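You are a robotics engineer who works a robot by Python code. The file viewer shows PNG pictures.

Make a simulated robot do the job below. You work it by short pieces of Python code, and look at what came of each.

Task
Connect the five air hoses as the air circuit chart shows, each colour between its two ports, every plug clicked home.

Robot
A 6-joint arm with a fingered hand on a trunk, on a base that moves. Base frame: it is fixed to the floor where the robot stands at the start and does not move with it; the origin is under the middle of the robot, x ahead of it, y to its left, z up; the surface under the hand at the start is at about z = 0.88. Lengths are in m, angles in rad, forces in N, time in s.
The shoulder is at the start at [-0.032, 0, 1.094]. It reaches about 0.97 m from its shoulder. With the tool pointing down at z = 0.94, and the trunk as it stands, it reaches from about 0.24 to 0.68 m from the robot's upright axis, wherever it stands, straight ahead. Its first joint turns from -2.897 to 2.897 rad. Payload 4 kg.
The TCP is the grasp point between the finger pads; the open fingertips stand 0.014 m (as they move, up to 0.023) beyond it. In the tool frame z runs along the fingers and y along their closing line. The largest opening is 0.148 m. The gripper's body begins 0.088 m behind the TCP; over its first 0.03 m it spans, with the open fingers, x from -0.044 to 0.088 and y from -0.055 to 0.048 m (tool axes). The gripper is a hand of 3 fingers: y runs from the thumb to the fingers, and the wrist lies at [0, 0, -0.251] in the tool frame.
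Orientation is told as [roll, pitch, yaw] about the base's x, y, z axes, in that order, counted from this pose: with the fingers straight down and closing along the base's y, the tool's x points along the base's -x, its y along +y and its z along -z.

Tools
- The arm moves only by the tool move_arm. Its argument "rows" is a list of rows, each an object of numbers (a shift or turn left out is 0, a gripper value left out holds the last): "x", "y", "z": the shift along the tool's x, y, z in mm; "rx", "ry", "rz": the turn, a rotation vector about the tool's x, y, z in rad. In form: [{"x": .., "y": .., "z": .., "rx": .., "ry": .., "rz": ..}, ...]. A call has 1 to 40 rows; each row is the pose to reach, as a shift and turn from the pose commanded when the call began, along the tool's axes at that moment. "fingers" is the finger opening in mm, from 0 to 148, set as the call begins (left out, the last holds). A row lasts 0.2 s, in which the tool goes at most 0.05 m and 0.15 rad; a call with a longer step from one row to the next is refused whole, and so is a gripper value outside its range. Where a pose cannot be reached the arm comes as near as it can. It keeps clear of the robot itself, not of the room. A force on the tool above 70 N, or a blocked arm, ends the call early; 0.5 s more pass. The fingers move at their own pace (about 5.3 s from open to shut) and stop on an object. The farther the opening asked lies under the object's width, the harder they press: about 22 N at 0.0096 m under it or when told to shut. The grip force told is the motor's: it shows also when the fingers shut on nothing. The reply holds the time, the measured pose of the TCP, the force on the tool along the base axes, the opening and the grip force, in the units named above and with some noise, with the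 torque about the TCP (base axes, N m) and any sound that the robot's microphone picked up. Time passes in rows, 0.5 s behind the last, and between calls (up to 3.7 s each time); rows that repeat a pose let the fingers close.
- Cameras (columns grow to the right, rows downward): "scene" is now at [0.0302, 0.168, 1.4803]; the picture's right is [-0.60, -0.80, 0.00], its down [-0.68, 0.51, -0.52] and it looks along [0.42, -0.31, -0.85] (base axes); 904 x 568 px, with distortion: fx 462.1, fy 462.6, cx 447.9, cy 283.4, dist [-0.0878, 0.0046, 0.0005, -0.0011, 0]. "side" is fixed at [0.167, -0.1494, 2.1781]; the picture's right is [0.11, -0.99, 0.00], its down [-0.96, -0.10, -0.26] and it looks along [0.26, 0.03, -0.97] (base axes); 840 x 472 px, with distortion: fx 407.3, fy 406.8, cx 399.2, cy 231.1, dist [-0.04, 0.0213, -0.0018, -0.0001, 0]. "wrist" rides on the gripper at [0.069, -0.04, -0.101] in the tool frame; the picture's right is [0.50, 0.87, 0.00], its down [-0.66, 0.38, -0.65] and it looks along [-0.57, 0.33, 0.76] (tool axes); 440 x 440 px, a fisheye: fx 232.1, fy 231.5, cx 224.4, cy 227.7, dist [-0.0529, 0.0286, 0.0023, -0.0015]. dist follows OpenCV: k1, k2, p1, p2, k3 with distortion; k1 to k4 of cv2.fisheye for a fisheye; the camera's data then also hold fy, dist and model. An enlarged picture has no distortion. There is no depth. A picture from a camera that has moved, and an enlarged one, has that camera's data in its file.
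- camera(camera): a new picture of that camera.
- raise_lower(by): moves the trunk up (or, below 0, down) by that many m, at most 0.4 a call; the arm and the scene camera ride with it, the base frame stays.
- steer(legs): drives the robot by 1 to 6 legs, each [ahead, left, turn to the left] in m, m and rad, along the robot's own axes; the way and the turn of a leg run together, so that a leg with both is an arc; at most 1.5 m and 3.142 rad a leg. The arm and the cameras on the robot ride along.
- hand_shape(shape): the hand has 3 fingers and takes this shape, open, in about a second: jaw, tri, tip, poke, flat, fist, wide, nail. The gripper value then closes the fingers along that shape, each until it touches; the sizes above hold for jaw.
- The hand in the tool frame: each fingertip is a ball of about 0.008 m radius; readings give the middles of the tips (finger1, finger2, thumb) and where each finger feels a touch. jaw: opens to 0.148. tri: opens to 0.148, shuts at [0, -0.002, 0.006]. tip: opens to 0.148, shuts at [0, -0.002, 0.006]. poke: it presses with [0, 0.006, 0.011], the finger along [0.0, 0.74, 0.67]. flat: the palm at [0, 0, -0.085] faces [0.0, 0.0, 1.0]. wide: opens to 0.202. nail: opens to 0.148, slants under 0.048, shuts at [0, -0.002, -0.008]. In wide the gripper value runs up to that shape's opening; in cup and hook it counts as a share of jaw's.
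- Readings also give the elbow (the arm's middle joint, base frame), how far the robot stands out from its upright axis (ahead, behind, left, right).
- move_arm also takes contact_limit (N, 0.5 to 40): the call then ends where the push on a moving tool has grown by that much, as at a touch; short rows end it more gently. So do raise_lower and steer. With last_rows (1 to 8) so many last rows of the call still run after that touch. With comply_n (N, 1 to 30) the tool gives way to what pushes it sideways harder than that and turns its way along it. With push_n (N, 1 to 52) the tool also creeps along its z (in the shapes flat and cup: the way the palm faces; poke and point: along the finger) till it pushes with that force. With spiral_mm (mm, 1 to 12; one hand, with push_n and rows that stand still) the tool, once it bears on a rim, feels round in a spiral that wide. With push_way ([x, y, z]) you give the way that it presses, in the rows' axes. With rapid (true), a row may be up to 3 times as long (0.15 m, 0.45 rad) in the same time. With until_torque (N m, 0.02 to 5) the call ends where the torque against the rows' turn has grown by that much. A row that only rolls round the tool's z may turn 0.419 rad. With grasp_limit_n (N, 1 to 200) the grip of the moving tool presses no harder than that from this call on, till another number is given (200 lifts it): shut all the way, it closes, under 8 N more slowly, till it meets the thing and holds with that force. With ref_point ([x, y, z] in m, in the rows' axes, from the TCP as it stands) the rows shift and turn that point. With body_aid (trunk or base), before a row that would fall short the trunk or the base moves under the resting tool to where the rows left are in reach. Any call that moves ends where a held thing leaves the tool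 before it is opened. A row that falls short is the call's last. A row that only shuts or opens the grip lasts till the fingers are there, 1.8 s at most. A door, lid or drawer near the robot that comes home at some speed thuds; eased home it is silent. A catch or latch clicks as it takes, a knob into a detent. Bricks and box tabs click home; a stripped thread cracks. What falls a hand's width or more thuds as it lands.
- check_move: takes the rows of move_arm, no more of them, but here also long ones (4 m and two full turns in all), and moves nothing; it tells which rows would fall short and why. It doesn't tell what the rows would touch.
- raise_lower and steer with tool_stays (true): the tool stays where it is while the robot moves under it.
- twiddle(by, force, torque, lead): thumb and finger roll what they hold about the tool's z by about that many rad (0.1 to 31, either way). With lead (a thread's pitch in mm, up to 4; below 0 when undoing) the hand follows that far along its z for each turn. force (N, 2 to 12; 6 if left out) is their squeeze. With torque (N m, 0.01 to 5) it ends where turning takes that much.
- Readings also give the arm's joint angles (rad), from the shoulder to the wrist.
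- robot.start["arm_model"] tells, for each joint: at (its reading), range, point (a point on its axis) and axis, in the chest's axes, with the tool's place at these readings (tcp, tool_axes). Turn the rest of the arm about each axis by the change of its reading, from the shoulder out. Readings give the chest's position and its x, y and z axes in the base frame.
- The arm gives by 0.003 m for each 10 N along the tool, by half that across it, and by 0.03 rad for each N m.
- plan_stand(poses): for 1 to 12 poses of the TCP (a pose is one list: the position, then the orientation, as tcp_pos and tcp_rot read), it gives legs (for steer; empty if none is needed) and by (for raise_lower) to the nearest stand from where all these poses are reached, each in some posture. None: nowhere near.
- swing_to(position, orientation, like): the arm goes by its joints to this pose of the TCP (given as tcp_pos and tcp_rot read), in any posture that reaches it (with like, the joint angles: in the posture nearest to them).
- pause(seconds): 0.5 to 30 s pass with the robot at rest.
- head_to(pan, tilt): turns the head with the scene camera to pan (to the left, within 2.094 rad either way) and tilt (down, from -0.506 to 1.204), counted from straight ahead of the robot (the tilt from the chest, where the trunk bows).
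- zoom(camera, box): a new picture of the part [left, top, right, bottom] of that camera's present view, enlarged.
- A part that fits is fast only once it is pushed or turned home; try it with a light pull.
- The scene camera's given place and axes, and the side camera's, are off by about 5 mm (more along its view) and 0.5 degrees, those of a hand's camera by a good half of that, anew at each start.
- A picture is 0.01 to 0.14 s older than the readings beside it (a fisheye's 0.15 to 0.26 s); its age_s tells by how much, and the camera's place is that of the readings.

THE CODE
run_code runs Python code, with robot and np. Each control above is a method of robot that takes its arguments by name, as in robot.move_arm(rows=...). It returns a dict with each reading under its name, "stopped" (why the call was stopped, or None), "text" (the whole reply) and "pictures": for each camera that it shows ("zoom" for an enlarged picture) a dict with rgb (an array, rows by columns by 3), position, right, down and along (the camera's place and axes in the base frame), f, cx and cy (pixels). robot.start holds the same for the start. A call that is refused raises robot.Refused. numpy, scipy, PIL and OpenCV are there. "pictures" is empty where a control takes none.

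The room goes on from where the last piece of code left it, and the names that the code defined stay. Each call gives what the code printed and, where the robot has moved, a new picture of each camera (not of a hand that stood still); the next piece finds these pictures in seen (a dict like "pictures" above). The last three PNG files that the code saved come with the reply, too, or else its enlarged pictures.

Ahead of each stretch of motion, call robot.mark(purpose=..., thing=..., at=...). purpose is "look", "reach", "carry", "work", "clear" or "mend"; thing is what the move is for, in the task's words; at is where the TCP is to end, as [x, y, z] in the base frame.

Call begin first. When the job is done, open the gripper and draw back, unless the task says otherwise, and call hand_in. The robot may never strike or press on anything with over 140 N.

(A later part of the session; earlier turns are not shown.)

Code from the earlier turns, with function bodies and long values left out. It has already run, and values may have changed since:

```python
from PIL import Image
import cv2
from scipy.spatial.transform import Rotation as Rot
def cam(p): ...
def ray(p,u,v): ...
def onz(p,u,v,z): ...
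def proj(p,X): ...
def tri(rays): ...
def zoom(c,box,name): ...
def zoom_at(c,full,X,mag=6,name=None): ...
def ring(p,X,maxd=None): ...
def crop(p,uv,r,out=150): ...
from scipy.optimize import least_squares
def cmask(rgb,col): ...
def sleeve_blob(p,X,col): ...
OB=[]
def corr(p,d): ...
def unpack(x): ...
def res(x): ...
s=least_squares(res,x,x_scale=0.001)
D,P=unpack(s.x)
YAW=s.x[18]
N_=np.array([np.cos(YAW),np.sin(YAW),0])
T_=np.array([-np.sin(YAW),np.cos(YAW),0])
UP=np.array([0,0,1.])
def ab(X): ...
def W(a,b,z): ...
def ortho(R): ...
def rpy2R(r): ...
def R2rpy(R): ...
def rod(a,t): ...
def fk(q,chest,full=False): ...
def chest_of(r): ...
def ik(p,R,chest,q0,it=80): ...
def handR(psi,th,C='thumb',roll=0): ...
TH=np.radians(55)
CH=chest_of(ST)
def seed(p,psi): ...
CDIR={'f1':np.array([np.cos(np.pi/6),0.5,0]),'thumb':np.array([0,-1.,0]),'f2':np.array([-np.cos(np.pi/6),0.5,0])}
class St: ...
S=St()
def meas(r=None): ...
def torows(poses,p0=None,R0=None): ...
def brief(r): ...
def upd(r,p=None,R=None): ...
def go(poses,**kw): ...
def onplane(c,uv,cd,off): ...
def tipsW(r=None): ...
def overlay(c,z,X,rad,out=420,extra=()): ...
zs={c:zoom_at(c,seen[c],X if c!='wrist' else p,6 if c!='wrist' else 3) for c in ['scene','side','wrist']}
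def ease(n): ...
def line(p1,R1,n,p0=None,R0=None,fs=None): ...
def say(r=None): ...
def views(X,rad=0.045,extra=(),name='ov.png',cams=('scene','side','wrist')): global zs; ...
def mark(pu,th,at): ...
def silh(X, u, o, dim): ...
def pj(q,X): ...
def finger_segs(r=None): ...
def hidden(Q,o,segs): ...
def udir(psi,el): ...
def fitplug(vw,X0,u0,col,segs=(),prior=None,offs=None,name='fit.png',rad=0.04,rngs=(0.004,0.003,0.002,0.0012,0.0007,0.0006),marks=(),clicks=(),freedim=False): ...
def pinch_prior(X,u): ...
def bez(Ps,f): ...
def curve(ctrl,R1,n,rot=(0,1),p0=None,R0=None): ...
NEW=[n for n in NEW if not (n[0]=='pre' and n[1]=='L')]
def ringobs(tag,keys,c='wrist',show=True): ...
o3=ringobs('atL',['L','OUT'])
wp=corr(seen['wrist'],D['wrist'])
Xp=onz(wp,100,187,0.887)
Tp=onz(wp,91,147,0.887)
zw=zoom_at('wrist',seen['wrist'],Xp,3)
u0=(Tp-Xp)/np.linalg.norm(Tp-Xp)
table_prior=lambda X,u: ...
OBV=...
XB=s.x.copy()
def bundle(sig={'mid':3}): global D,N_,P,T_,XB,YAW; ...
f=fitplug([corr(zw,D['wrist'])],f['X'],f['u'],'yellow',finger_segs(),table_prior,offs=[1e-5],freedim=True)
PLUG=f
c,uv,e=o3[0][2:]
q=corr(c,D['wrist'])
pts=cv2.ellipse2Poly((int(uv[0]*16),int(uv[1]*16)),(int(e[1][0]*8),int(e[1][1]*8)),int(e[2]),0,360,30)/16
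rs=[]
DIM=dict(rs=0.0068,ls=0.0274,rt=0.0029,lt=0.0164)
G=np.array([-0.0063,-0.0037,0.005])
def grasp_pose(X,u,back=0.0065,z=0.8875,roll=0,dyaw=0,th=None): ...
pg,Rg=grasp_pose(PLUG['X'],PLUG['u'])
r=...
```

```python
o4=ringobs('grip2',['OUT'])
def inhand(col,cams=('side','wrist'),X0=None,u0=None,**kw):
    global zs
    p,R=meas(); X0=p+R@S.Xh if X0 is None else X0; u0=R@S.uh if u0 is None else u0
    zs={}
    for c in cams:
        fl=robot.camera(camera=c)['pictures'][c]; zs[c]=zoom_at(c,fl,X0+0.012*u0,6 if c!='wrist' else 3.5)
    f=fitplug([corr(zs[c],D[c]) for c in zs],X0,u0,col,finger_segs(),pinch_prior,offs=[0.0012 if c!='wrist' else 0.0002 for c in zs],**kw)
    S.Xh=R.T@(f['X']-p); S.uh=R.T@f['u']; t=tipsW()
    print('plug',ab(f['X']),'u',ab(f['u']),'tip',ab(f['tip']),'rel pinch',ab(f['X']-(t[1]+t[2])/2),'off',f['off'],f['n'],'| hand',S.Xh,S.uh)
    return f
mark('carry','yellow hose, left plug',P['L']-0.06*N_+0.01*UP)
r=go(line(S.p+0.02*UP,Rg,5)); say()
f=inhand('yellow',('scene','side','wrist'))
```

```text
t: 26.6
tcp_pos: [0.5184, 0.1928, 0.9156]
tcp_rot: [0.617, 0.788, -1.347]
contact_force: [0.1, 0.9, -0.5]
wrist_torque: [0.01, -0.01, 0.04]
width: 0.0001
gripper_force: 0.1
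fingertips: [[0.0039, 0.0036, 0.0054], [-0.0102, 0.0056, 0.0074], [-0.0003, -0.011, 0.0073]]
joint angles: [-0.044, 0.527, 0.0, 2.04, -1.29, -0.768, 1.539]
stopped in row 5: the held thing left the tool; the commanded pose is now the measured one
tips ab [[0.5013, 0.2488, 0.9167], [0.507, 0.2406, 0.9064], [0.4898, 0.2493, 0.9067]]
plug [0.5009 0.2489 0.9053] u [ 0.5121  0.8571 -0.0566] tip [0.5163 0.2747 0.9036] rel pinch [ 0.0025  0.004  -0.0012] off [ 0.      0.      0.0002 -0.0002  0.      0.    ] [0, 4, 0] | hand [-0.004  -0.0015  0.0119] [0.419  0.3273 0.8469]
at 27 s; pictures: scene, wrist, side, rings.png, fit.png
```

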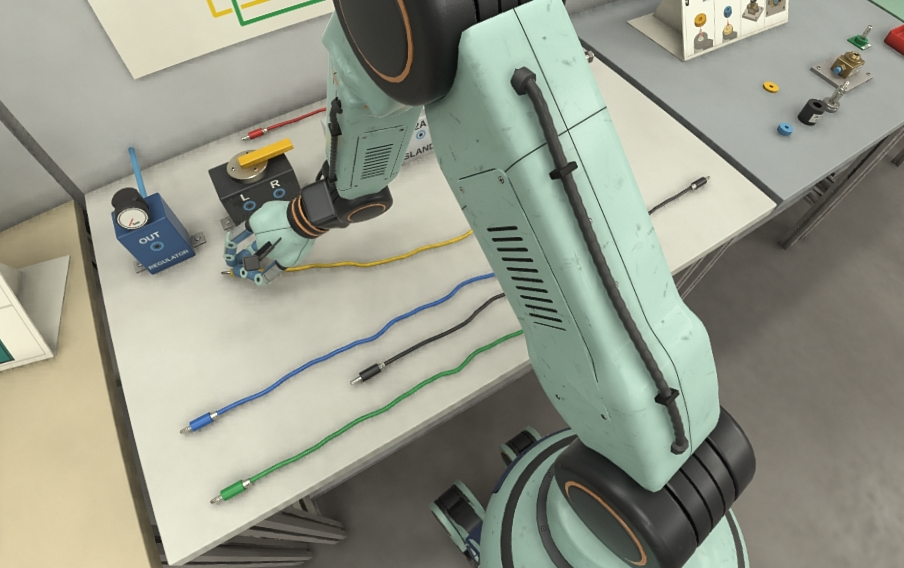

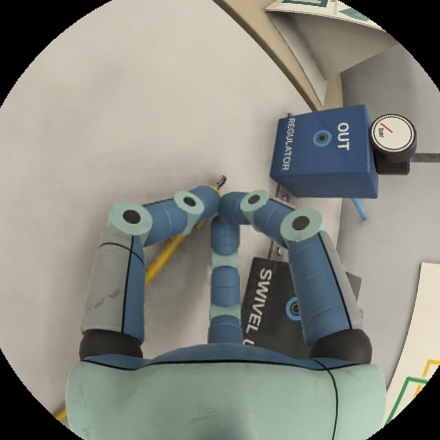

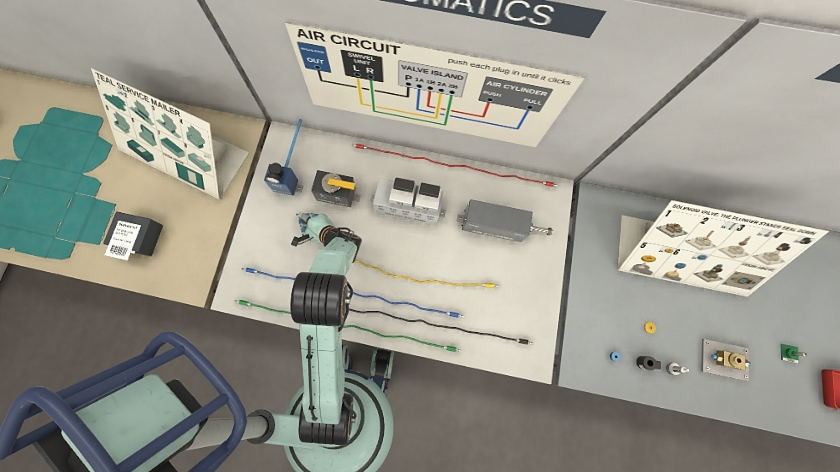

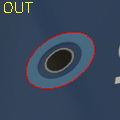

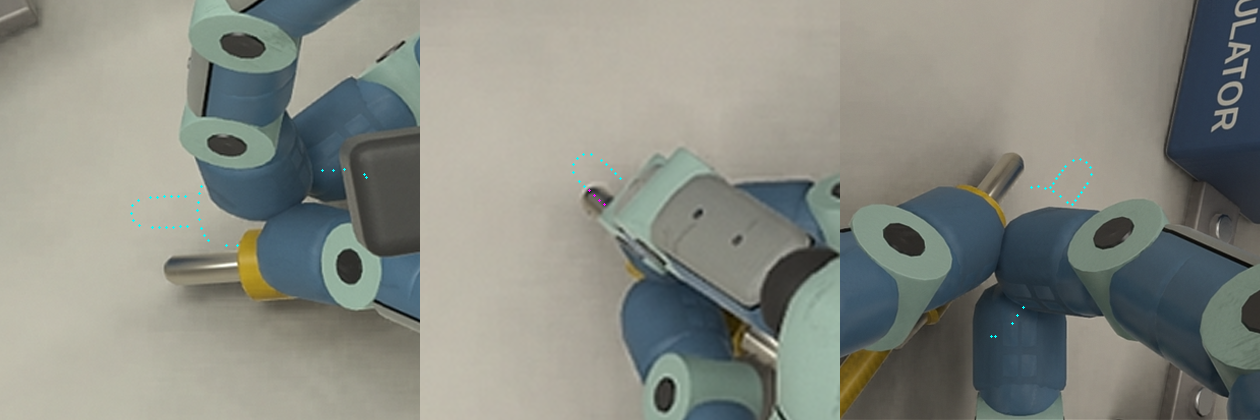

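```python
OBV+=[('wrist',v,c,k,uv,0.0002) for v,k,c,uv,e in o4]
bundle()
f=fitplug([corr(zs[c],D[c]) for c in ('scene','wrist')],PLUG['X'],PLUG['u'],'yellow',finger_segs(),table_prior,offs=[0.0008,0.0002]); print(ab(f['X']),ab(f['u']),f['n'],f['off'],ab(PLUG['X']),ab(PLUG['u']))
def HR(psi,th,spin=-30,roll=0): return handR(psi,np.radians(th),'f1',np.radians(roll))@rod(UP,np.radians(spin))
GA=0.0049*CDIR['f2']+np.array([0,0,0.006])   # plug axis beside the single finger, at tip level
def a_pose(X,u,back=0.003,z=0.8935):
    psi=np.arctan2(u[1],u[0]); R=HR(psi,0); p=X-back*udir(psi,0)-R@GA; p[2]=z
    return p,R
def ikpos(q,target,ref,ch):
    q=q.copy()
    for _ in range(30):
        pp,RR,pts,axs=fk(q,ch,True); x=pp+RR@ref; e=target-x
        if np.linalg.norm(e)<1e-6: break
        J=np.array([np.cross(a,x-o) for a,o in zip(axs[:3],pts[:3])]).T
        q[[0,1,3]]+=np.linalg.solve(J.T@J+1e-6*np.eye(3),J.T@e)
    return q
def qnow():
    return ik(S.p,S.R,chest_of(S.r),S.r['joint angles'])[0]
def jpath(ctrl,q1,n,ref=np.zeros(3),rot=(0,1),q0=None):
    ch=chest_of(S.r); q0=qnow() if q0 is None else q0; p0,R0=fk(q0,ch); p1,R1=fk(q1,ch); q=q0.copy(); qs=[]
    for t,f in zip(np.arange(1,n+1)/n,ease(n)):
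        g=np.clip((t-rot[0])/(rot[1]-rot[0]),0,1); g=g*g*(3-2*g)
        q[4:]=q0[4:]+(q1[4:]-q0[4:])*g
        q=ikpos(q,bez([p0+R0@ref]+list(ctrl)+[p1+R1@ref],f),ref,ch); qs.append(q.copy())
    return [fk(q,ch) for q in qs],np.array(qs)
def steps(path):
    pp=[(S.p,S.R)]+path
    return max(np.linalg.norm(a[0]-b[0]) for a,b in zip(pp,pp[1:])),max(Rot.from_matrix(a[1].T@b[1]).magnitude() for a,b in zip(pp,pp[1:]))
pa,Ra=a_pose(PLUG['X'],PLUG['u'])
qa,e=ik(pa+0.012*UP,Ra,CH,[-0.3,0.6,0,1.5,0,0.7,0]); print(qa,e)
path,qs=jpath([S.p+0.04*UP,pa+0.06*UP],qa,16,rot=(0,0.95)); print(qs,steps(path))
print(robot.check_move(rows=torows(path))['text'])
```

```text
29.26361749659845 {'scene': array([ 0.0064,  0.0035, -0.0051, -0.0037, -0.0028, -0.0011]), 'side': array([-0.0012, -0.0028,  0.0041,  0.002 ,  0.0073, -0.0072]), 'wrist': array([-0.001 , -0.0004, -0.0011,  0.0022,  0.0007, -0.0021])} [0.0007 0.0006 0.0008 0.0018 0.0016 0.0018]
[-0.098   0.5753  0.9347  0.888   0.3415  0.1915  0.1415  0.0015 -0.0385 -0.0785 -0.1185 -0.1585 -0.2968 -0.4411] [0.0022 0.0007 0.0007 0.0007 0.0012 0.0012]
{'atL': array([-0.0004, -0.0003,  0.0002,  0.0003, -0.0001, -0.0006]), 'grip2': array([ 0.0002,  0.0003,  0.    , -0.0004,  0.0003,  0.0004]), 'mid': array([-0.0003,  0.0006, -0.0029,  0.0027,  0.0044, -0.0115]), 'pre': array([ 0.0001,  0.0001,  0.0002, -0.0007,  0.0001,  0.0007]), 'start': array([ 0.    , -0.0002, -0.0001,  0.001 , -0.0006,  0.0003])}
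[0.5019 0.2499 0.8872] [0.4314 0.9021 0.0073] [28, 8] [ 0.0014  0.0005  0.0001 -0.0001] [0.4999 0.2478 0.8872] [ 0.4513  0.8924 -0.0012]
[-0.3562  0.6179  0.      1.4635 -0.0692  0.9135 -0.0866] 1.7949504178418146e-07
[[-0.0513  0.5109  0.      2.0523 -1.2785 -0.7479  1.5226]
 [-0.0733  0.4816  0.      2.0718 -1.2356 -0.689   1.4657]
 [-0.1089  0.4414  0.      2.0945 -1.1694 -0.598   1.3775]
 [-0.1563  0.3987  0.      2.1111 -1.0839 -0.4806  1.2637]
 [-0.2118  0.3616  0.      2.1138 -0.9834 -0.3424  1.1299]
 [-0.27    0.3367  0.      2.0966 -0.8719 -0.1893  0.9816]
 [-0.324   0.3282  0.      2.0567 -0.7538 -0.027   0.8244]
 [-0.3674  0.3378  0.      1.9941 -0.6332  0.1387  0.6639]
 [-0.3955  0.3644  0.      1.9124 -0.5142  0.3022  0.5056]
 [-0.407   0.405   0.      1.8182 -0.4011  0.4576  0.3551]
 [-0.4043  0.4543  0.      1.7201 -0.298   0.5992  0.2179]
 [-0.3922  0.5066  0.      1.6275 -0.2092  0.7213  0.0997]
 [-0.3766  0.555   0.      1.5491 -0.1388  0.818   0.0059]
 [-0.3632  0.5929  0.      1.4929 -0.0909  0.8837 -0.0577]
 [-0.3566  0.6138  0.      1.466  -0.0699  0.9127 -0.0857]
 [-0.3562  0.6179  0.      1.4635 -0.0692  0.9135 -0.0866]] (np.float64(0.00722818615680091), 0.13439354783313687)
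every row is in reach
fingertips at the last pose, as now bent (base frame): [[0.52, 0.203, 0.898], [0.529, 0.192, 0.897], [0.509, 0.193, 0.897]]
at 27 s; pictures: scene, wrist, side, fit.png
```

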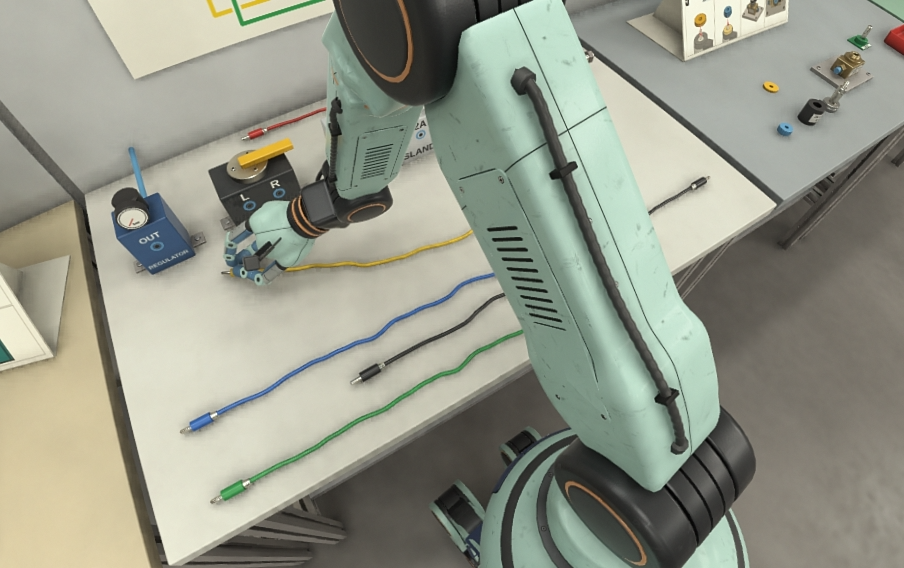

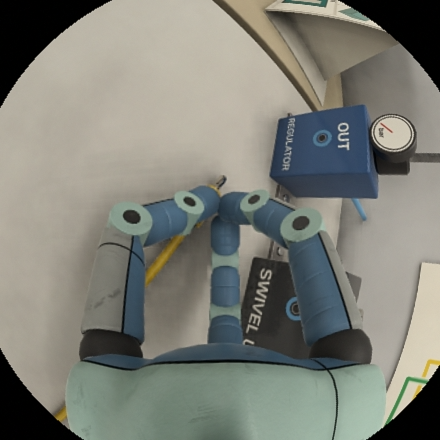

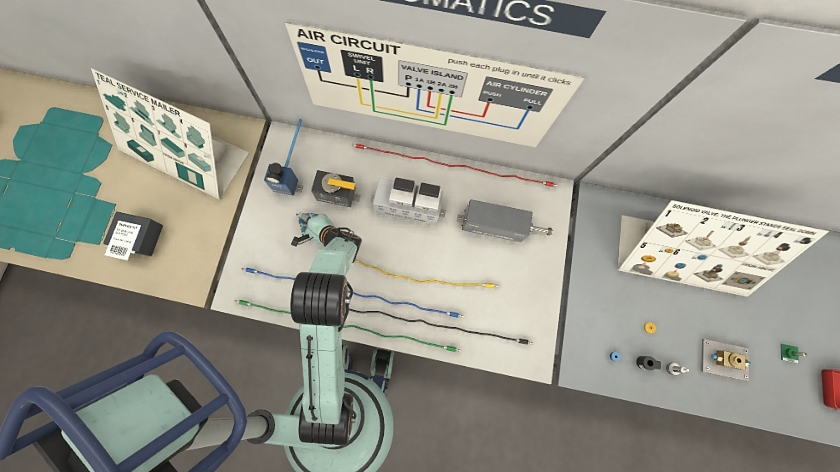

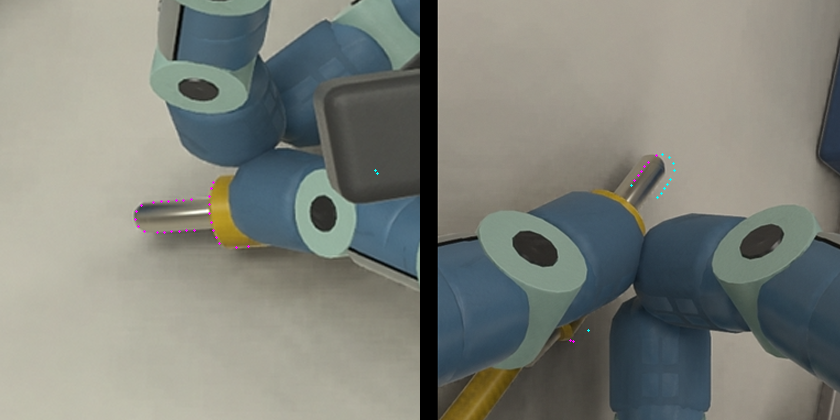

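```python
mark('mend','yellow hose, left plug',pa)
r=go(path,fingers=34); say(); print(S.p,R2rpy(S.R))
def ontable(col,X0,u0,cams=('wrist',),prior=None,**kw):
    global zs
    zs={}
    for c in cams:
        fl=robot.camera(camera=c)['pictures'][c]; zs[c]=zoom_at(c,fl,X0+0.006*u0,6 if c!='wrist' else 3)
    f=fitplug([corr(zs[c],D[c]) for c in zs],X0,u0,col,finger_segs(),prior or table_prior,offs=[0.0012 if c!='wrist' else 0.0002 for c in zs],**kw)
    print('on table',ab(f['X']),ab(f['u']),f['off'],f['n']); return f
f=ontable('yellow',PLUG['X'],PLUG['u'],('scene','wrist'))
```

```text
t: 30.2
tcp_pos: [0.5183, 0.1976, 0.9049]
tcp_rot: [0.005, -0.002, -1.088]
contact_force: [-0.4, 0.3, 0.9]
wrist_torque: [0.01, 0.0, -0.02]
width: 0.0328
gripper_force: 0.1
fingertips: [[0.0221, 0.0122, 0.0063], [-0.0225, 0.0125, 0.0054], [0.0005, -0.0247, 0.0058]]
joint angles: [-0.356, 0.62, 0.0, 1.464, -0.073, 0.908, -0.086]
tips ab [[0.4946, 0.2725, 0.8986], [0.5193, 0.2354, 0.8996], [0.4756, 0.2342, 0.899]]
[0.5186 0.1981 0.9042] [-0.0001  0.     -1.0897]
on table [0.499  0.2491 0.887 ] [0.439  0.8985 0.0005] [-0.0002 -0.0015 -0.     -0.0001] [28, 30]
at 30 s; pictures: scene, wrist, side, fit.png
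```

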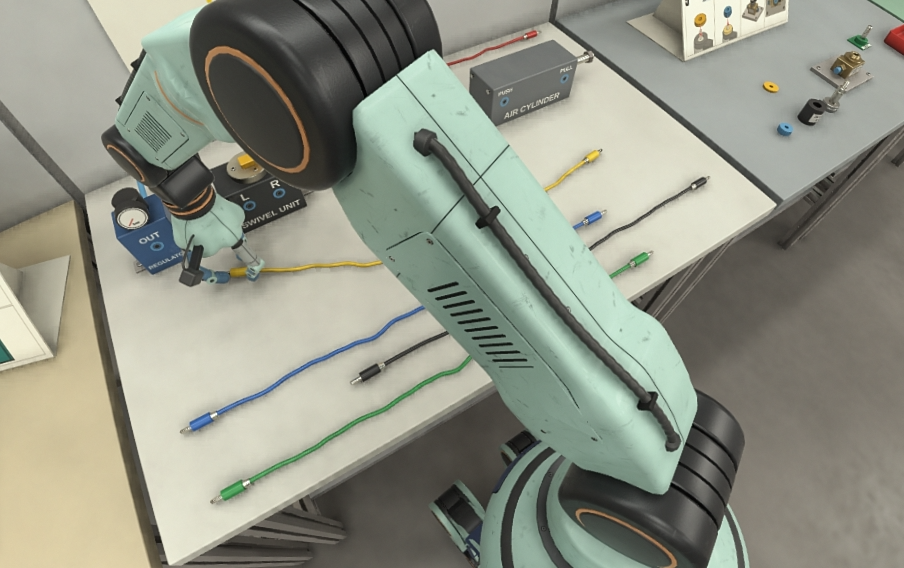

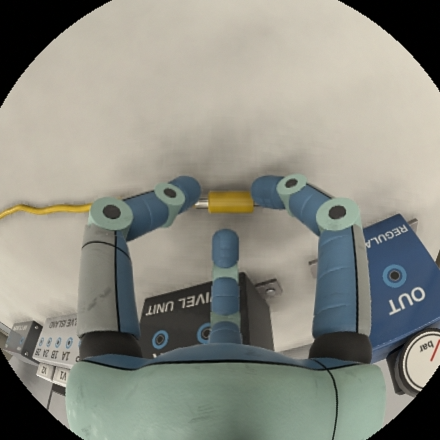

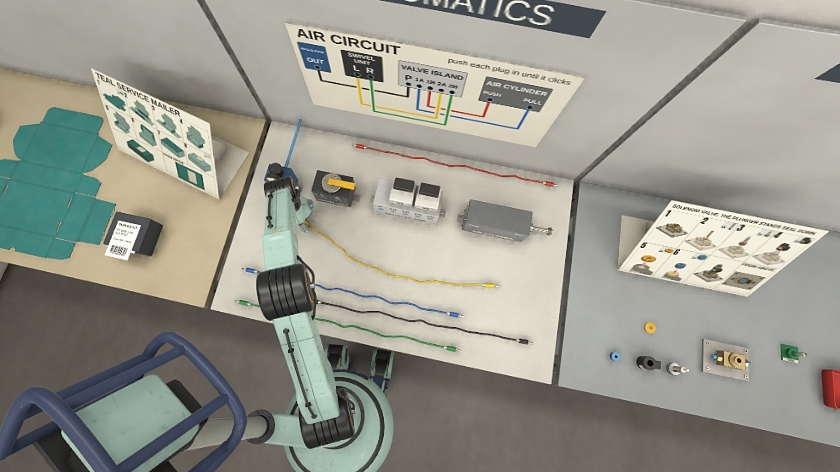

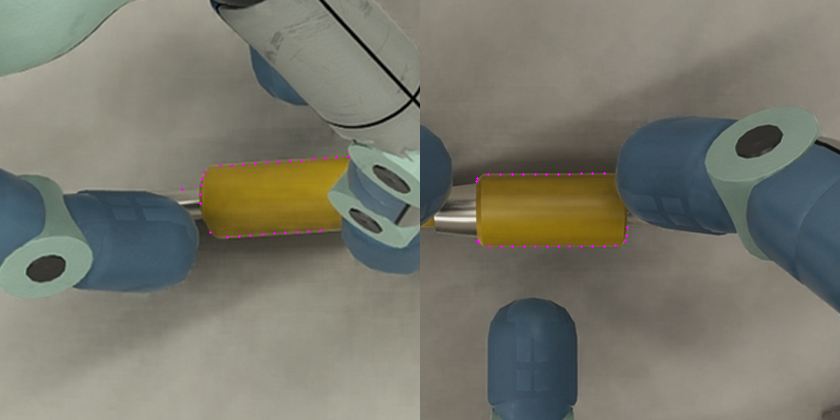

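```python
PLUG=f
pa,Ra=a_pose(PLUG['X'],PLUG['u'],back=0.0025,z=0.8922)
r=go(line(pa,Ra,4,fs=[0.4,0.7,0.9,1])); say()
r=go([(S.p,S.R)],fingers=0,grasp_limit_n=5); say()
views(PLUG['X'],cams=('scene','wrist'))
```

```text
t: 31.4
tcp_pos: [0.5164, 0.1982, 0.895]
tcp_rot: [0.005, -0.006, -1.08]
contact_force: [0.8, -1.8, 6.4]
wrist_torque: [-0.04, -0.04, 0.02]
width: 0.0345
gripper_force: 0.1
fingertips: [[0.0221, 0.0122, 0.0063], [-0.0225, 0.0125, 0.0054], [0.0005, -0.0247, 0.0058]]
touch: [[0.0224, 0.009, 0.0146], [-0.0204, 0.0113, 0.0147], [0.0016, -0.0264, 0.014]]
joint angles: [-0.358, 0.628, 0.0, 1.478, -0.077, 0.883, -0.089]
tips ab [[0.4925, 0.2729, 0.8886], [0.5175, 0.236, 0.8898], [0.4738, 0.2344, 0.8891]]
t: 32.9
tcp_pos: [0.5157, 0.1983, 0.8947]
tcp_rot: [0.005, -0.006, -1.08]
contact_force: [-0.4, -0.4, 4.6]
mean force: [0.26, -0.75, 6.46]
wrist_torque: [-0.02, 0.0, -0.01]
width: 0.0185
gripper_force: 4.9
fingertips: [[0.0116, 0.0063, 0.004], [-0.0153, 0.0087, 0.0048], [0.0007, -0.0149, 0.0049]]
touch: [[0.0071, 0.0091, 0.0059], [-0.0108, 0.0065, 0.0098], [-0.0023, -0.0117, 0.0098]]
joint angles: [-0.36, 0.63, 0.0, 1.478, -0.077, 0.883, -0.087]
tips ab [[0.4927, 0.2609, 0.8907], [0.5096, 0.2399, 0.89], [0.4811, 0.2401, 0.8897]]
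at 33 s; pictures: scene, wrist, side, ov.png
```

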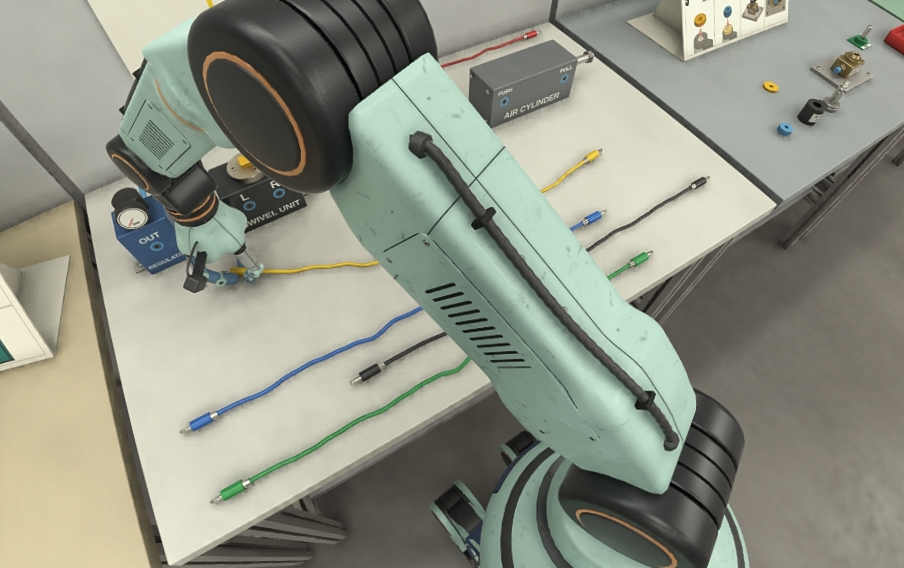

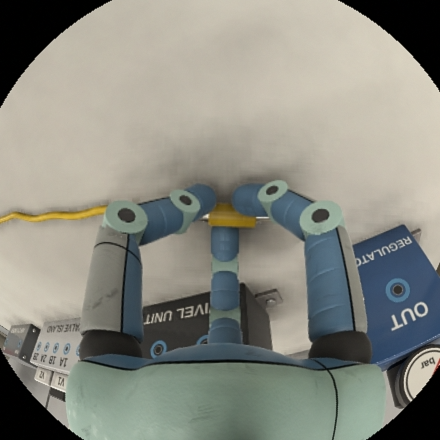

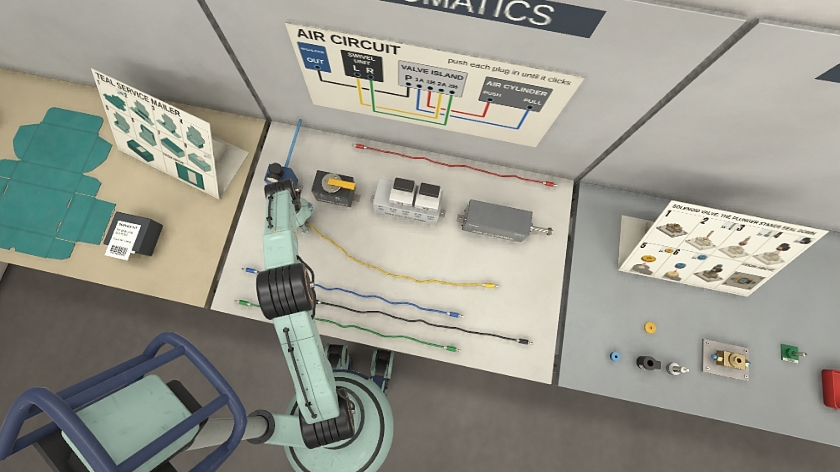

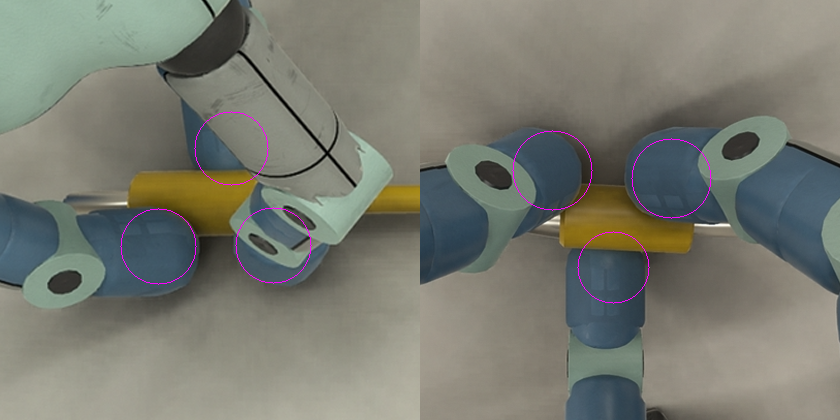

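```python
ref=np.array([0.0005,-0.0149,0.005])
psi=np.arctan2(PLUG['u'][1],PLUG['u'][0])
R1=HR(psi,52); piv=S.p+S.R@ref; piv[2]=0.8905; p1=piv-R1@ref
q1,e=ik(p1,R1,CH,[-0.05,0.55,0,2.04,-1.25,-0.78,1.0]); print(q1,e)
path,qs=jpath([piv,piv,piv],q1,16,ref=ref); print(steps(path),qs[:,5])
mark('work','yellow hose, left plug',p1)
r=go(path[:6]); say()
views(PLUG['X'],cams=('scene','wrist'),name='ov0.png')
if not r['stopped']:
    r=go(path[6:]); say()
    views(PLUG['X']+0.01*UP)
```

```text
[-0.0548  0.5307  0.      2.0406 -1.3232 -0.7238  1.0366] 7.305661267936118e-06
(np.float64(0.0017650131741085277), 0.1035982260190168) [ 0.8674  0.8163  0.737   0.634   0.5122  0.3763  0.2309  0.0809 -0.0692 -0.2146 -0.3505 -0.4723 -0.5753 -0.6546 -0.7057 -0.7238]
t: 34.6
tcp_pos: [0.5131, 0.1972, 0.8998]
tcp_rot: [0.326, -0.154, -1.057]
contact_force: [-1.1, -0.1, 0.3]
wrist_torque: [0.03, 0.01, -0.02]
width: 0.0178
gripper_force: 5.4
fingertips: [[0.0108, 0.0071, 0.0052], [-0.016, 0.0084, 0.0063], [-0.0003, -0.0143, 0.0045]]
touch: [[0.0061, 0.0098, 0.0053], [-0.0109, 0.0063, 0.0066], [-0.0043, -0.0103, 0.0064]]
joint angles: [-0.405, 0.469, 0.0, 1.843, -0.471, 0.374, 0.262]
tips ab [[0.4923, 0.2597, 0.8955], [0.5089, 0.2388, 0.899], [0.4824, 0.2381, 0.8911]]
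t: 37.1
tcp_pos: [0.5134, 0.1915, 0.9026]
tcp_rot: [0.839, 0.403, -0.895]
contact_force: [-0.8, -1.3, 2.7]
wrist_torque: [-0.02, -0.05, -0.01]
width: 0.0123
gripper_force: 4.3
fingertips: [[0.0092, 0.0051, 0.0042], [-0.0074, 0.0063, 0.0038], [0.0003, -0.0096, 0.0043]]
touch: [-, [-0.0082, 0.0015, 0.0137], [-0.0049, -0.0099, 0.0086]]
joint angles: [-0.054, 0.534, 0.0, 2.037, -1.325, -0.723, 1.037]
tips ab [[0.4912, 0.2511, 0.9071], [0.5026, 0.2402, 0.9017], [0.487, 0.2416, 0.8935]]
at 37 s; pictures: scene, wrist, side, ov0.png, ov.png
```

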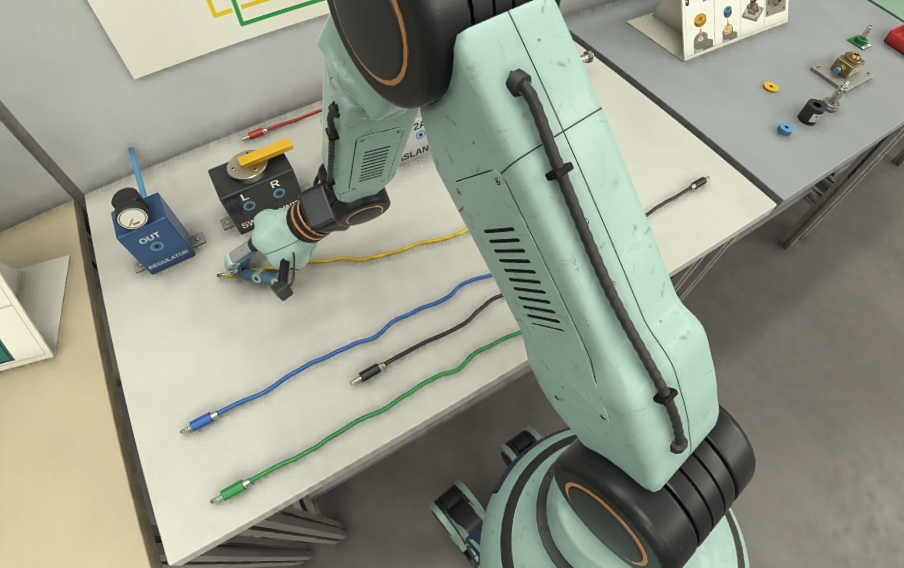

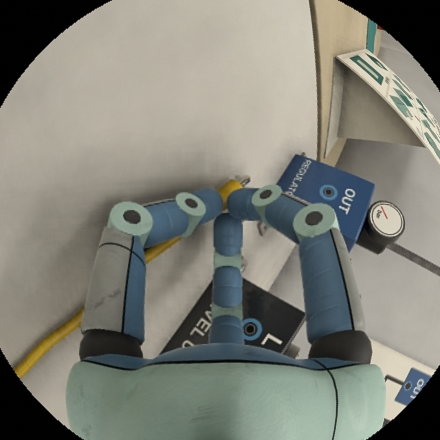

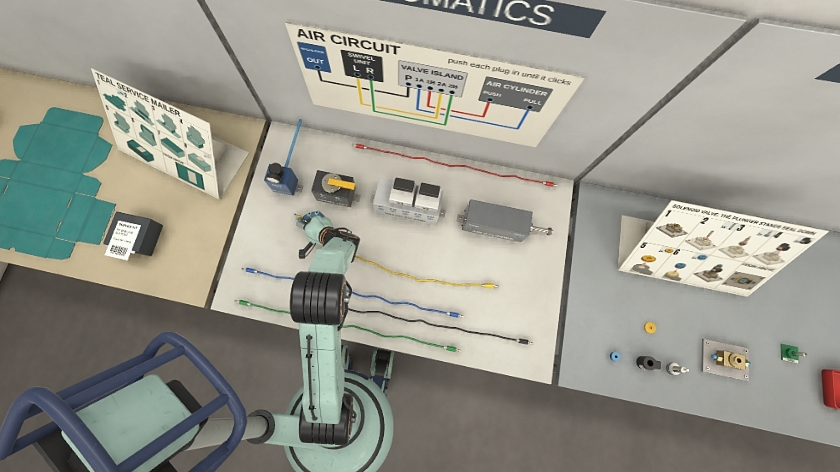

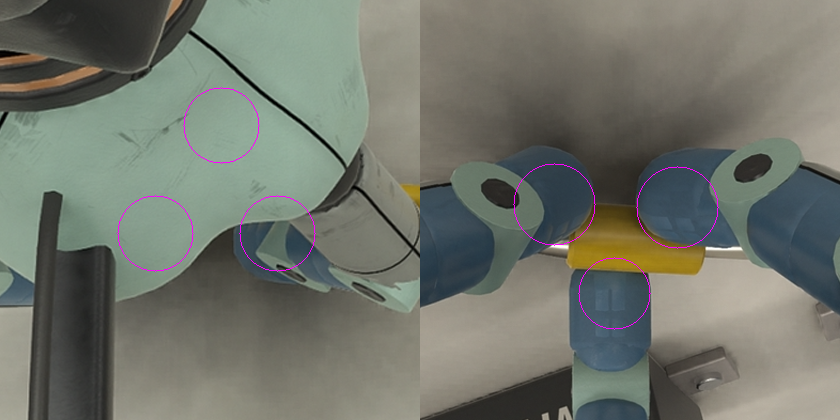

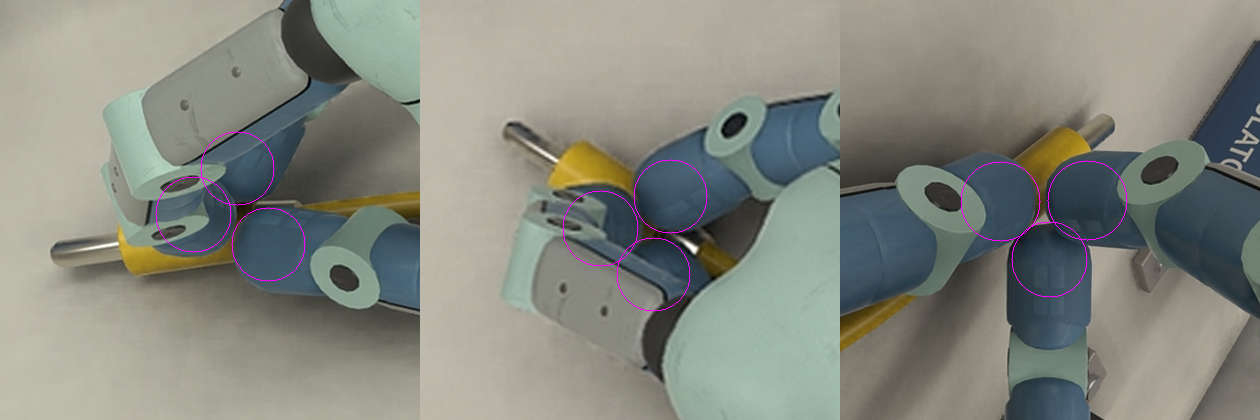

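```python
sc_=corr(zs['scene'],D['scene'])
f=ontable('yellow',PLUG['X']+0.005*PLUG['u']-0.002*N_,PLUG['u'],('scene','side','wrist')); PLUG=f
def trace(col,X,c='scene',z=0.8836,mag=6,L=0.02,full=None,name=None):
    fl=full or robot.camera(camera=c)['pictures'][c]; zz=zoom_at(c,fl,X,mag); q=corr(zz,D[c])
    m=cmask(zz['rgb'],col); vv,uu=np.nonzero(m)
    d=np.outer((uu-q['cx'])/q['f'],q['right'])+np.outer((vv-q['cy'])/q['f'],q['down'])+q['along']
    pts=q['position']+d*((z-q['position'][2])/d[:,2])[:,None]
    if name:
        im=zz['rgb'].copy(); k=np.linalg.norm(pts[:,:2]-X[:2],axis=1)<L; im[vv[k],uu[k]]=(255,0,255); Image.fromarray(im).save(name)
    return pts
def local(pts,X,L=0.018):
    for _ in range(2):
        k=pts[np.linalg.norm(pts[:,:2]-X[:2],axis=1)<L]; m=k.mean(0); u=np.linalg.svd(k-m,full_matrices=False)[2][0]; X=m+u*((X-m)@u)
    return X,u*np.sign(u@T_)
pts=trace('blue',W(0.30,0.24,0.884))
for b in np.arange(0.17,0.32,0.01):
    X,u=local(pts,W(0.30,b,0.8836)); print(ab(X),round(np.degrees(np.arctan2(u@T_,u@N_)),1))
```

```text
on table [0.5024 0.2551 0.8872] [0.3446 0.9387 0.0069] [ 0.     -0.0003  0.0003 -0.0006  0.     -0.    ] [32, 26, 26]
[0.3015 0.1699 0.8836] 86.6
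[0.302  0.1799 0.8836] 87.9
[0.3027 0.1898 0.8836] 85.9
[0.3034 0.1997 0.8836] 84.4
[0.304  0.2099 0.8836] 87.9
[0.3041 0.2201 0.8836] 91.5
[0.3038 0.2302 0.8836] 92.3
[0.3032 0.2402 0.8836] 93.9
[0.3022 0.2503 0.8836] 97.3
[0.3009 0.2601 0.8836] 99.1
[0.2996 0.27   0.8836] 97.1
[0.2989 0.28   0.8836] 91.8
[0.299  0.2901 0.8836] 86.1
[0.2998 0.3    0.8836] 83.3
[0.3009 0.3099 0.8836] 84.0
at 37 s; pictures: fit.png
```

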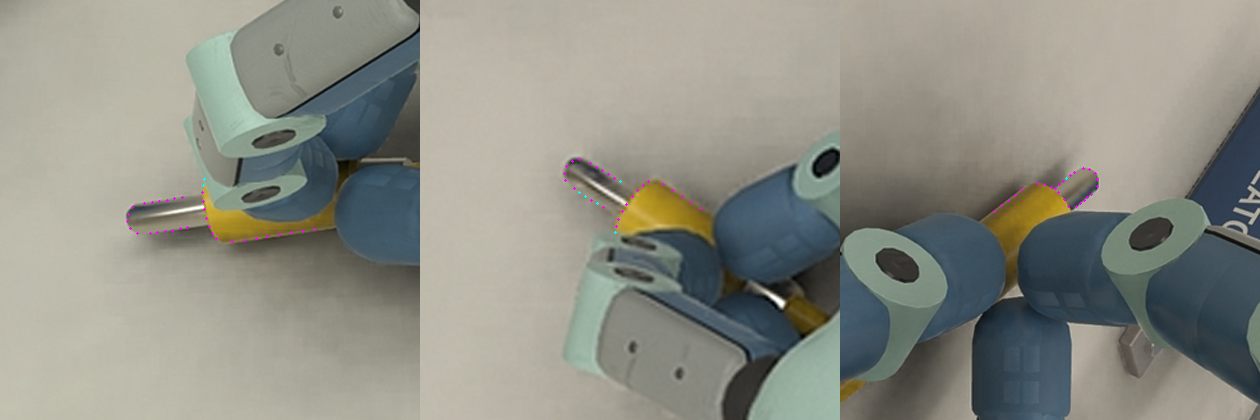

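```python
pg,Rg=grasp_pose(PLUG['X'],PLUG['u'],back=0.007,z=0.8878)
mark('mend','yellow hose, left plug',pg)
r=go(curve([S.p+0.015*UP,pg+0.02*UP,pg+0.005*UP],Rg,8,rot=(0,0.95))+[(pg+UP*dz,Rg) for dz in (0.003,0.0015,0)],fingers=24); say()
r=go([(S.p,S.R)],fingers=12,grasp_limit_n=3); say()
views(PLUG['X'],cams=('scene','wrist'),name='ov0.png')
Xs=W(0.3025,0.245,0.8872); us=udir(YAW+np.radians(92),0)
ps,Rs=grasp_pose(Xs,us,back=0.007,z=0.8878)
mark('carry','yellow hose, left plug',ps)
path=curve([S.p+0.03*UP,S.p+0.03*UP,ps+0.025*UP,ps+0.014*UP],Rs,13); print(steps(path))
r=go(path); say()
S.Xh=np.array([-0.0043,-0.002,0.012]); S.uh=np.array([0.497,0.287,0.819])
f=inhand('yellow',('scene','side','wrist'))
```

```text
t: 39.8
tcp_pos: [0.5211, 0.1983, 0.8995]
tcp_rot: [0.624, 0.796, -1.232]
contact_force: [-0.9, 1.4, 9.5]
wrist_torque: [0.13, 0.05, -0.04]
width: 0.024
gripper_force: 0.1
fingertips: [[0.0169, 0.0091, 0.0061], [-0.0165, 0.0103, 0.0056], [0.0, -0.0176, 0.0048]]
touch: [-, [-0.0231, 0.0089, 0.0108], [-0.0041, -0.019, 0.0139]]
joint angles: [-0.028, 0.602, 0.0, 1.953, -1.424, -0.827, 1.574]
tips ab [[0.5042, 0.2634, 0.9118], [0.5151, 0.2418, 0.8887], [0.4845, 0.2526, 0.8896]]
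t: 40.7
tcp_pos: [0.5208, 0.1975, 0.8963]
tcp_rot: [0.624, 0.795, -1.235]
contact_force: [-1.7, 0.0, 5.0]
mean force: [-1.5, 0.31, 6.96]
wrist_torque: [0.05, 0.06, -0.03]
width: 0.016
gripper_force: 2.9
fingertips: [[0.0101, 0.0058, 0.0042], [-0.0119, 0.0088, 0.006], [0.0008, -0.0143, 0.0054]]
touch: [-, [-0.0112, 0.002, 0.0073], [-0.0041, -0.0121, 0.01]]
joint angles: [-0.028, 0.604, 0.0, 1.953, -1.424, -0.826, 1.571]
tips ab [[0.5025, 0.2569, 0.9035], [0.5122, 0.2442, 0.888], [0.4873, 0.2527, 0.888]]
(np.float64(0.038575560340562844), 0.04453670663142758)
t: 43.6
tcp_pos: [0.3242, 0.207, 0.9093]
tcp_rot: [0.627, 0.787, -0.845]
contact_force: [0.3, 0.2, -0.3]
wrist_torque: [0.02, 0.0, -0.02]
width: 0.0149
gripper_force: 3.4
fingertips: [[0.0095, 0.0068, 0.0036], [-0.0128, 0.0077, 0.006], [0.0002, -0.0153, 0.0049]]
touch: [-, [-0.0098, 0.0027, 0.0075], [-0.004, -0.0097, 0.0056]]
joint angles: [-0.003, 0.428, 0.0, 2.365, -1.63, -0.96, 1.278]
tips ab [[0.3032, 0.2473, 0.9168], [0.3155, 0.2389, 0.9], [0.2891, 0.2371, 0.9003]]
plug [0.3025 0.2457 0.8985] u [-0.0194  0.9989  0.0418] tip [0.3019 0.2757 0.8997] rel pinch [ 0.0002  0.0077 -0.0017] off [-0.     -0.0015  0.0002 -0.001  -0.     -0.0001] [33, 13, 29] | hand [-0.0039 -0.0019  0.0127] [0.5188 0.3122 0.7959]
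at 44 s; pictures: scene, wrist, side, ov0.png, fit.png
```

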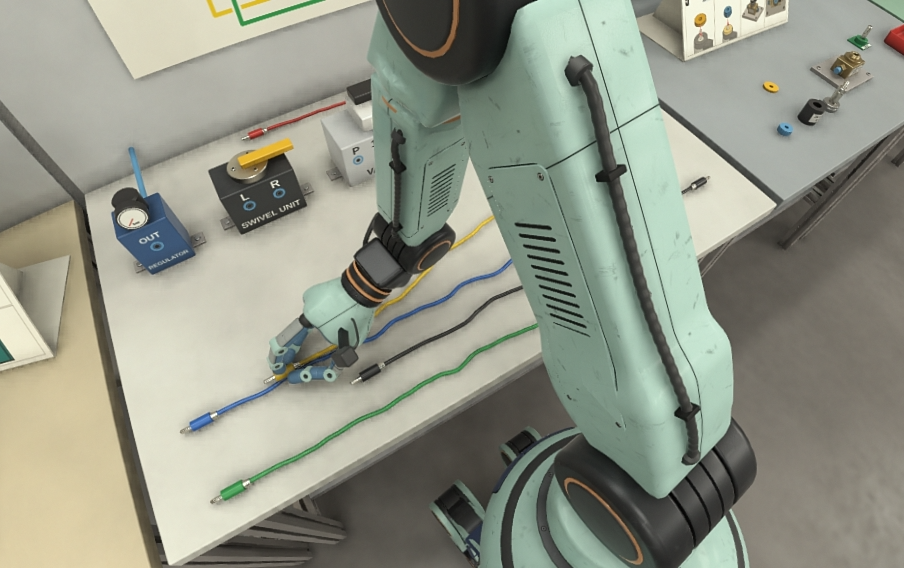

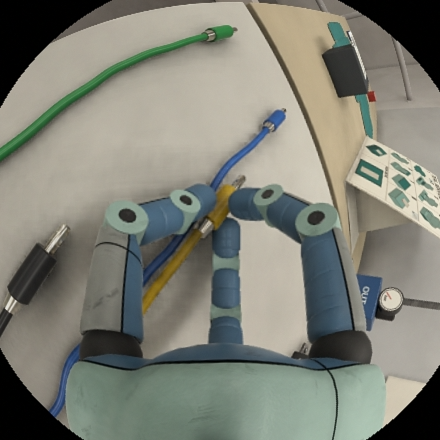

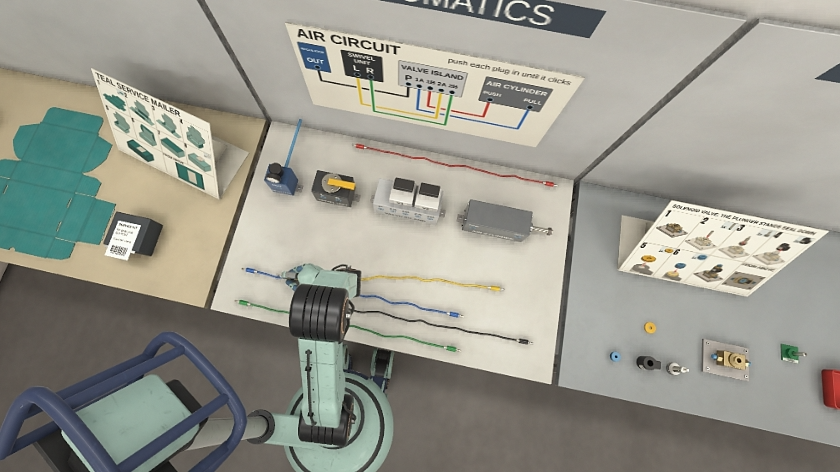

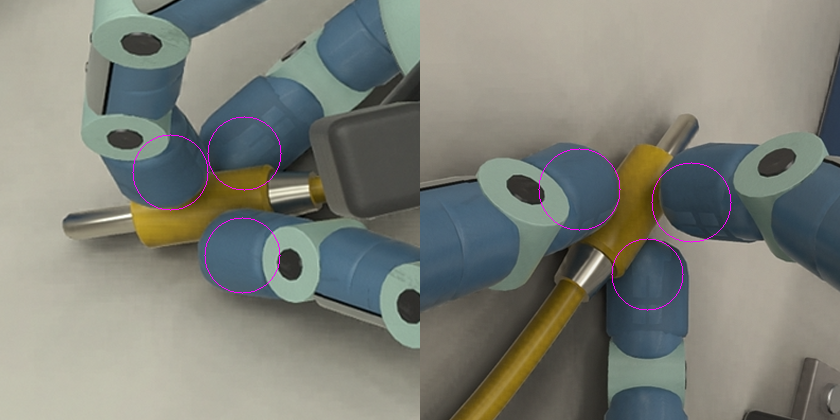

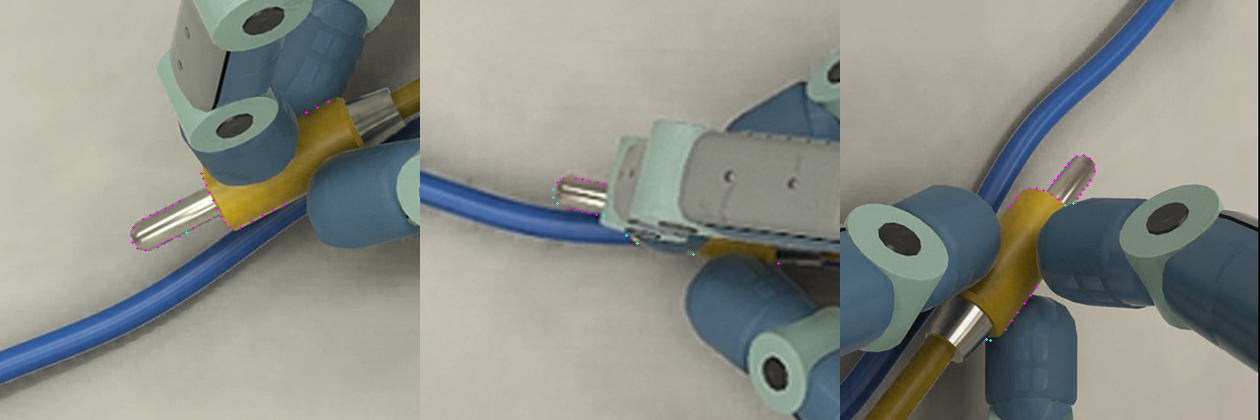

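```python
pts=trace('blue',W(0.30,0.27,0.884),c='wrist',mag=3)
for b in (0.275,0.29): X,u=local(pts,W(0.30,b,0.8836),0.012); print(ab(X),round(np.degrees(np.arctan2(u@T_,u@N_)),1))
mark('work','yellow hose, left plug',ps)
r=go(line(ps+0.0005*UP,Rs,7)); say()
f=inhand('yellow',('scene','side','wrist'),X0=Xs+0.005*UP)
```

```text
[0.2967 0.2747 0.8836] 94.8
[0.2967 0.2902 0.8836] 85.7
t: 45.5
tcp_pos: [0.3239, 0.2065, 0.8988]
tcp_rot: [0.629, 0.79, -0.843]
contact_force: [0.8, 0.3, 5.3]
wrist_torque: [0.06, -0.03, 0.01]
width: 0.0153
gripper_force: 3.3
fingertips: [[0.0108, 0.0074, 0.0043], [-0.0128, 0.0077, 0.006], [-0.0005, -0.0137, 0.0048]]
touch: [[0.008, 0.0052, 0.0112], [-0.0076, 0.0043, 0.0061], [-0.0029, -0.0101, 0.0068]]
joint angles: [-0.002, 0.466, 0.0, 2.358, -1.609, -0.963, 1.237]
tips ab [[0.3028, 0.2482, 0.9071], [0.3152, 0.2384, 0.8895], [0.2906, 0.2366, 0.89]]
plug [0.3035 0.2463 0.8919] u [-0.0308  0.9994 -0.013 ] tip [0.3026 0.2764 0.8915] rel pinch [0.0006 0.0087 0.0021] off [-0.0007 -0.0009 -0.     -0.0008 -0.     -0.    ] [33, 18, 30] | hand [-0.0013  0.0011  0.0114] [0.4836 0.2792 0.8295]
at 45 s; pictures: scene, wrist, side, fit.png
```

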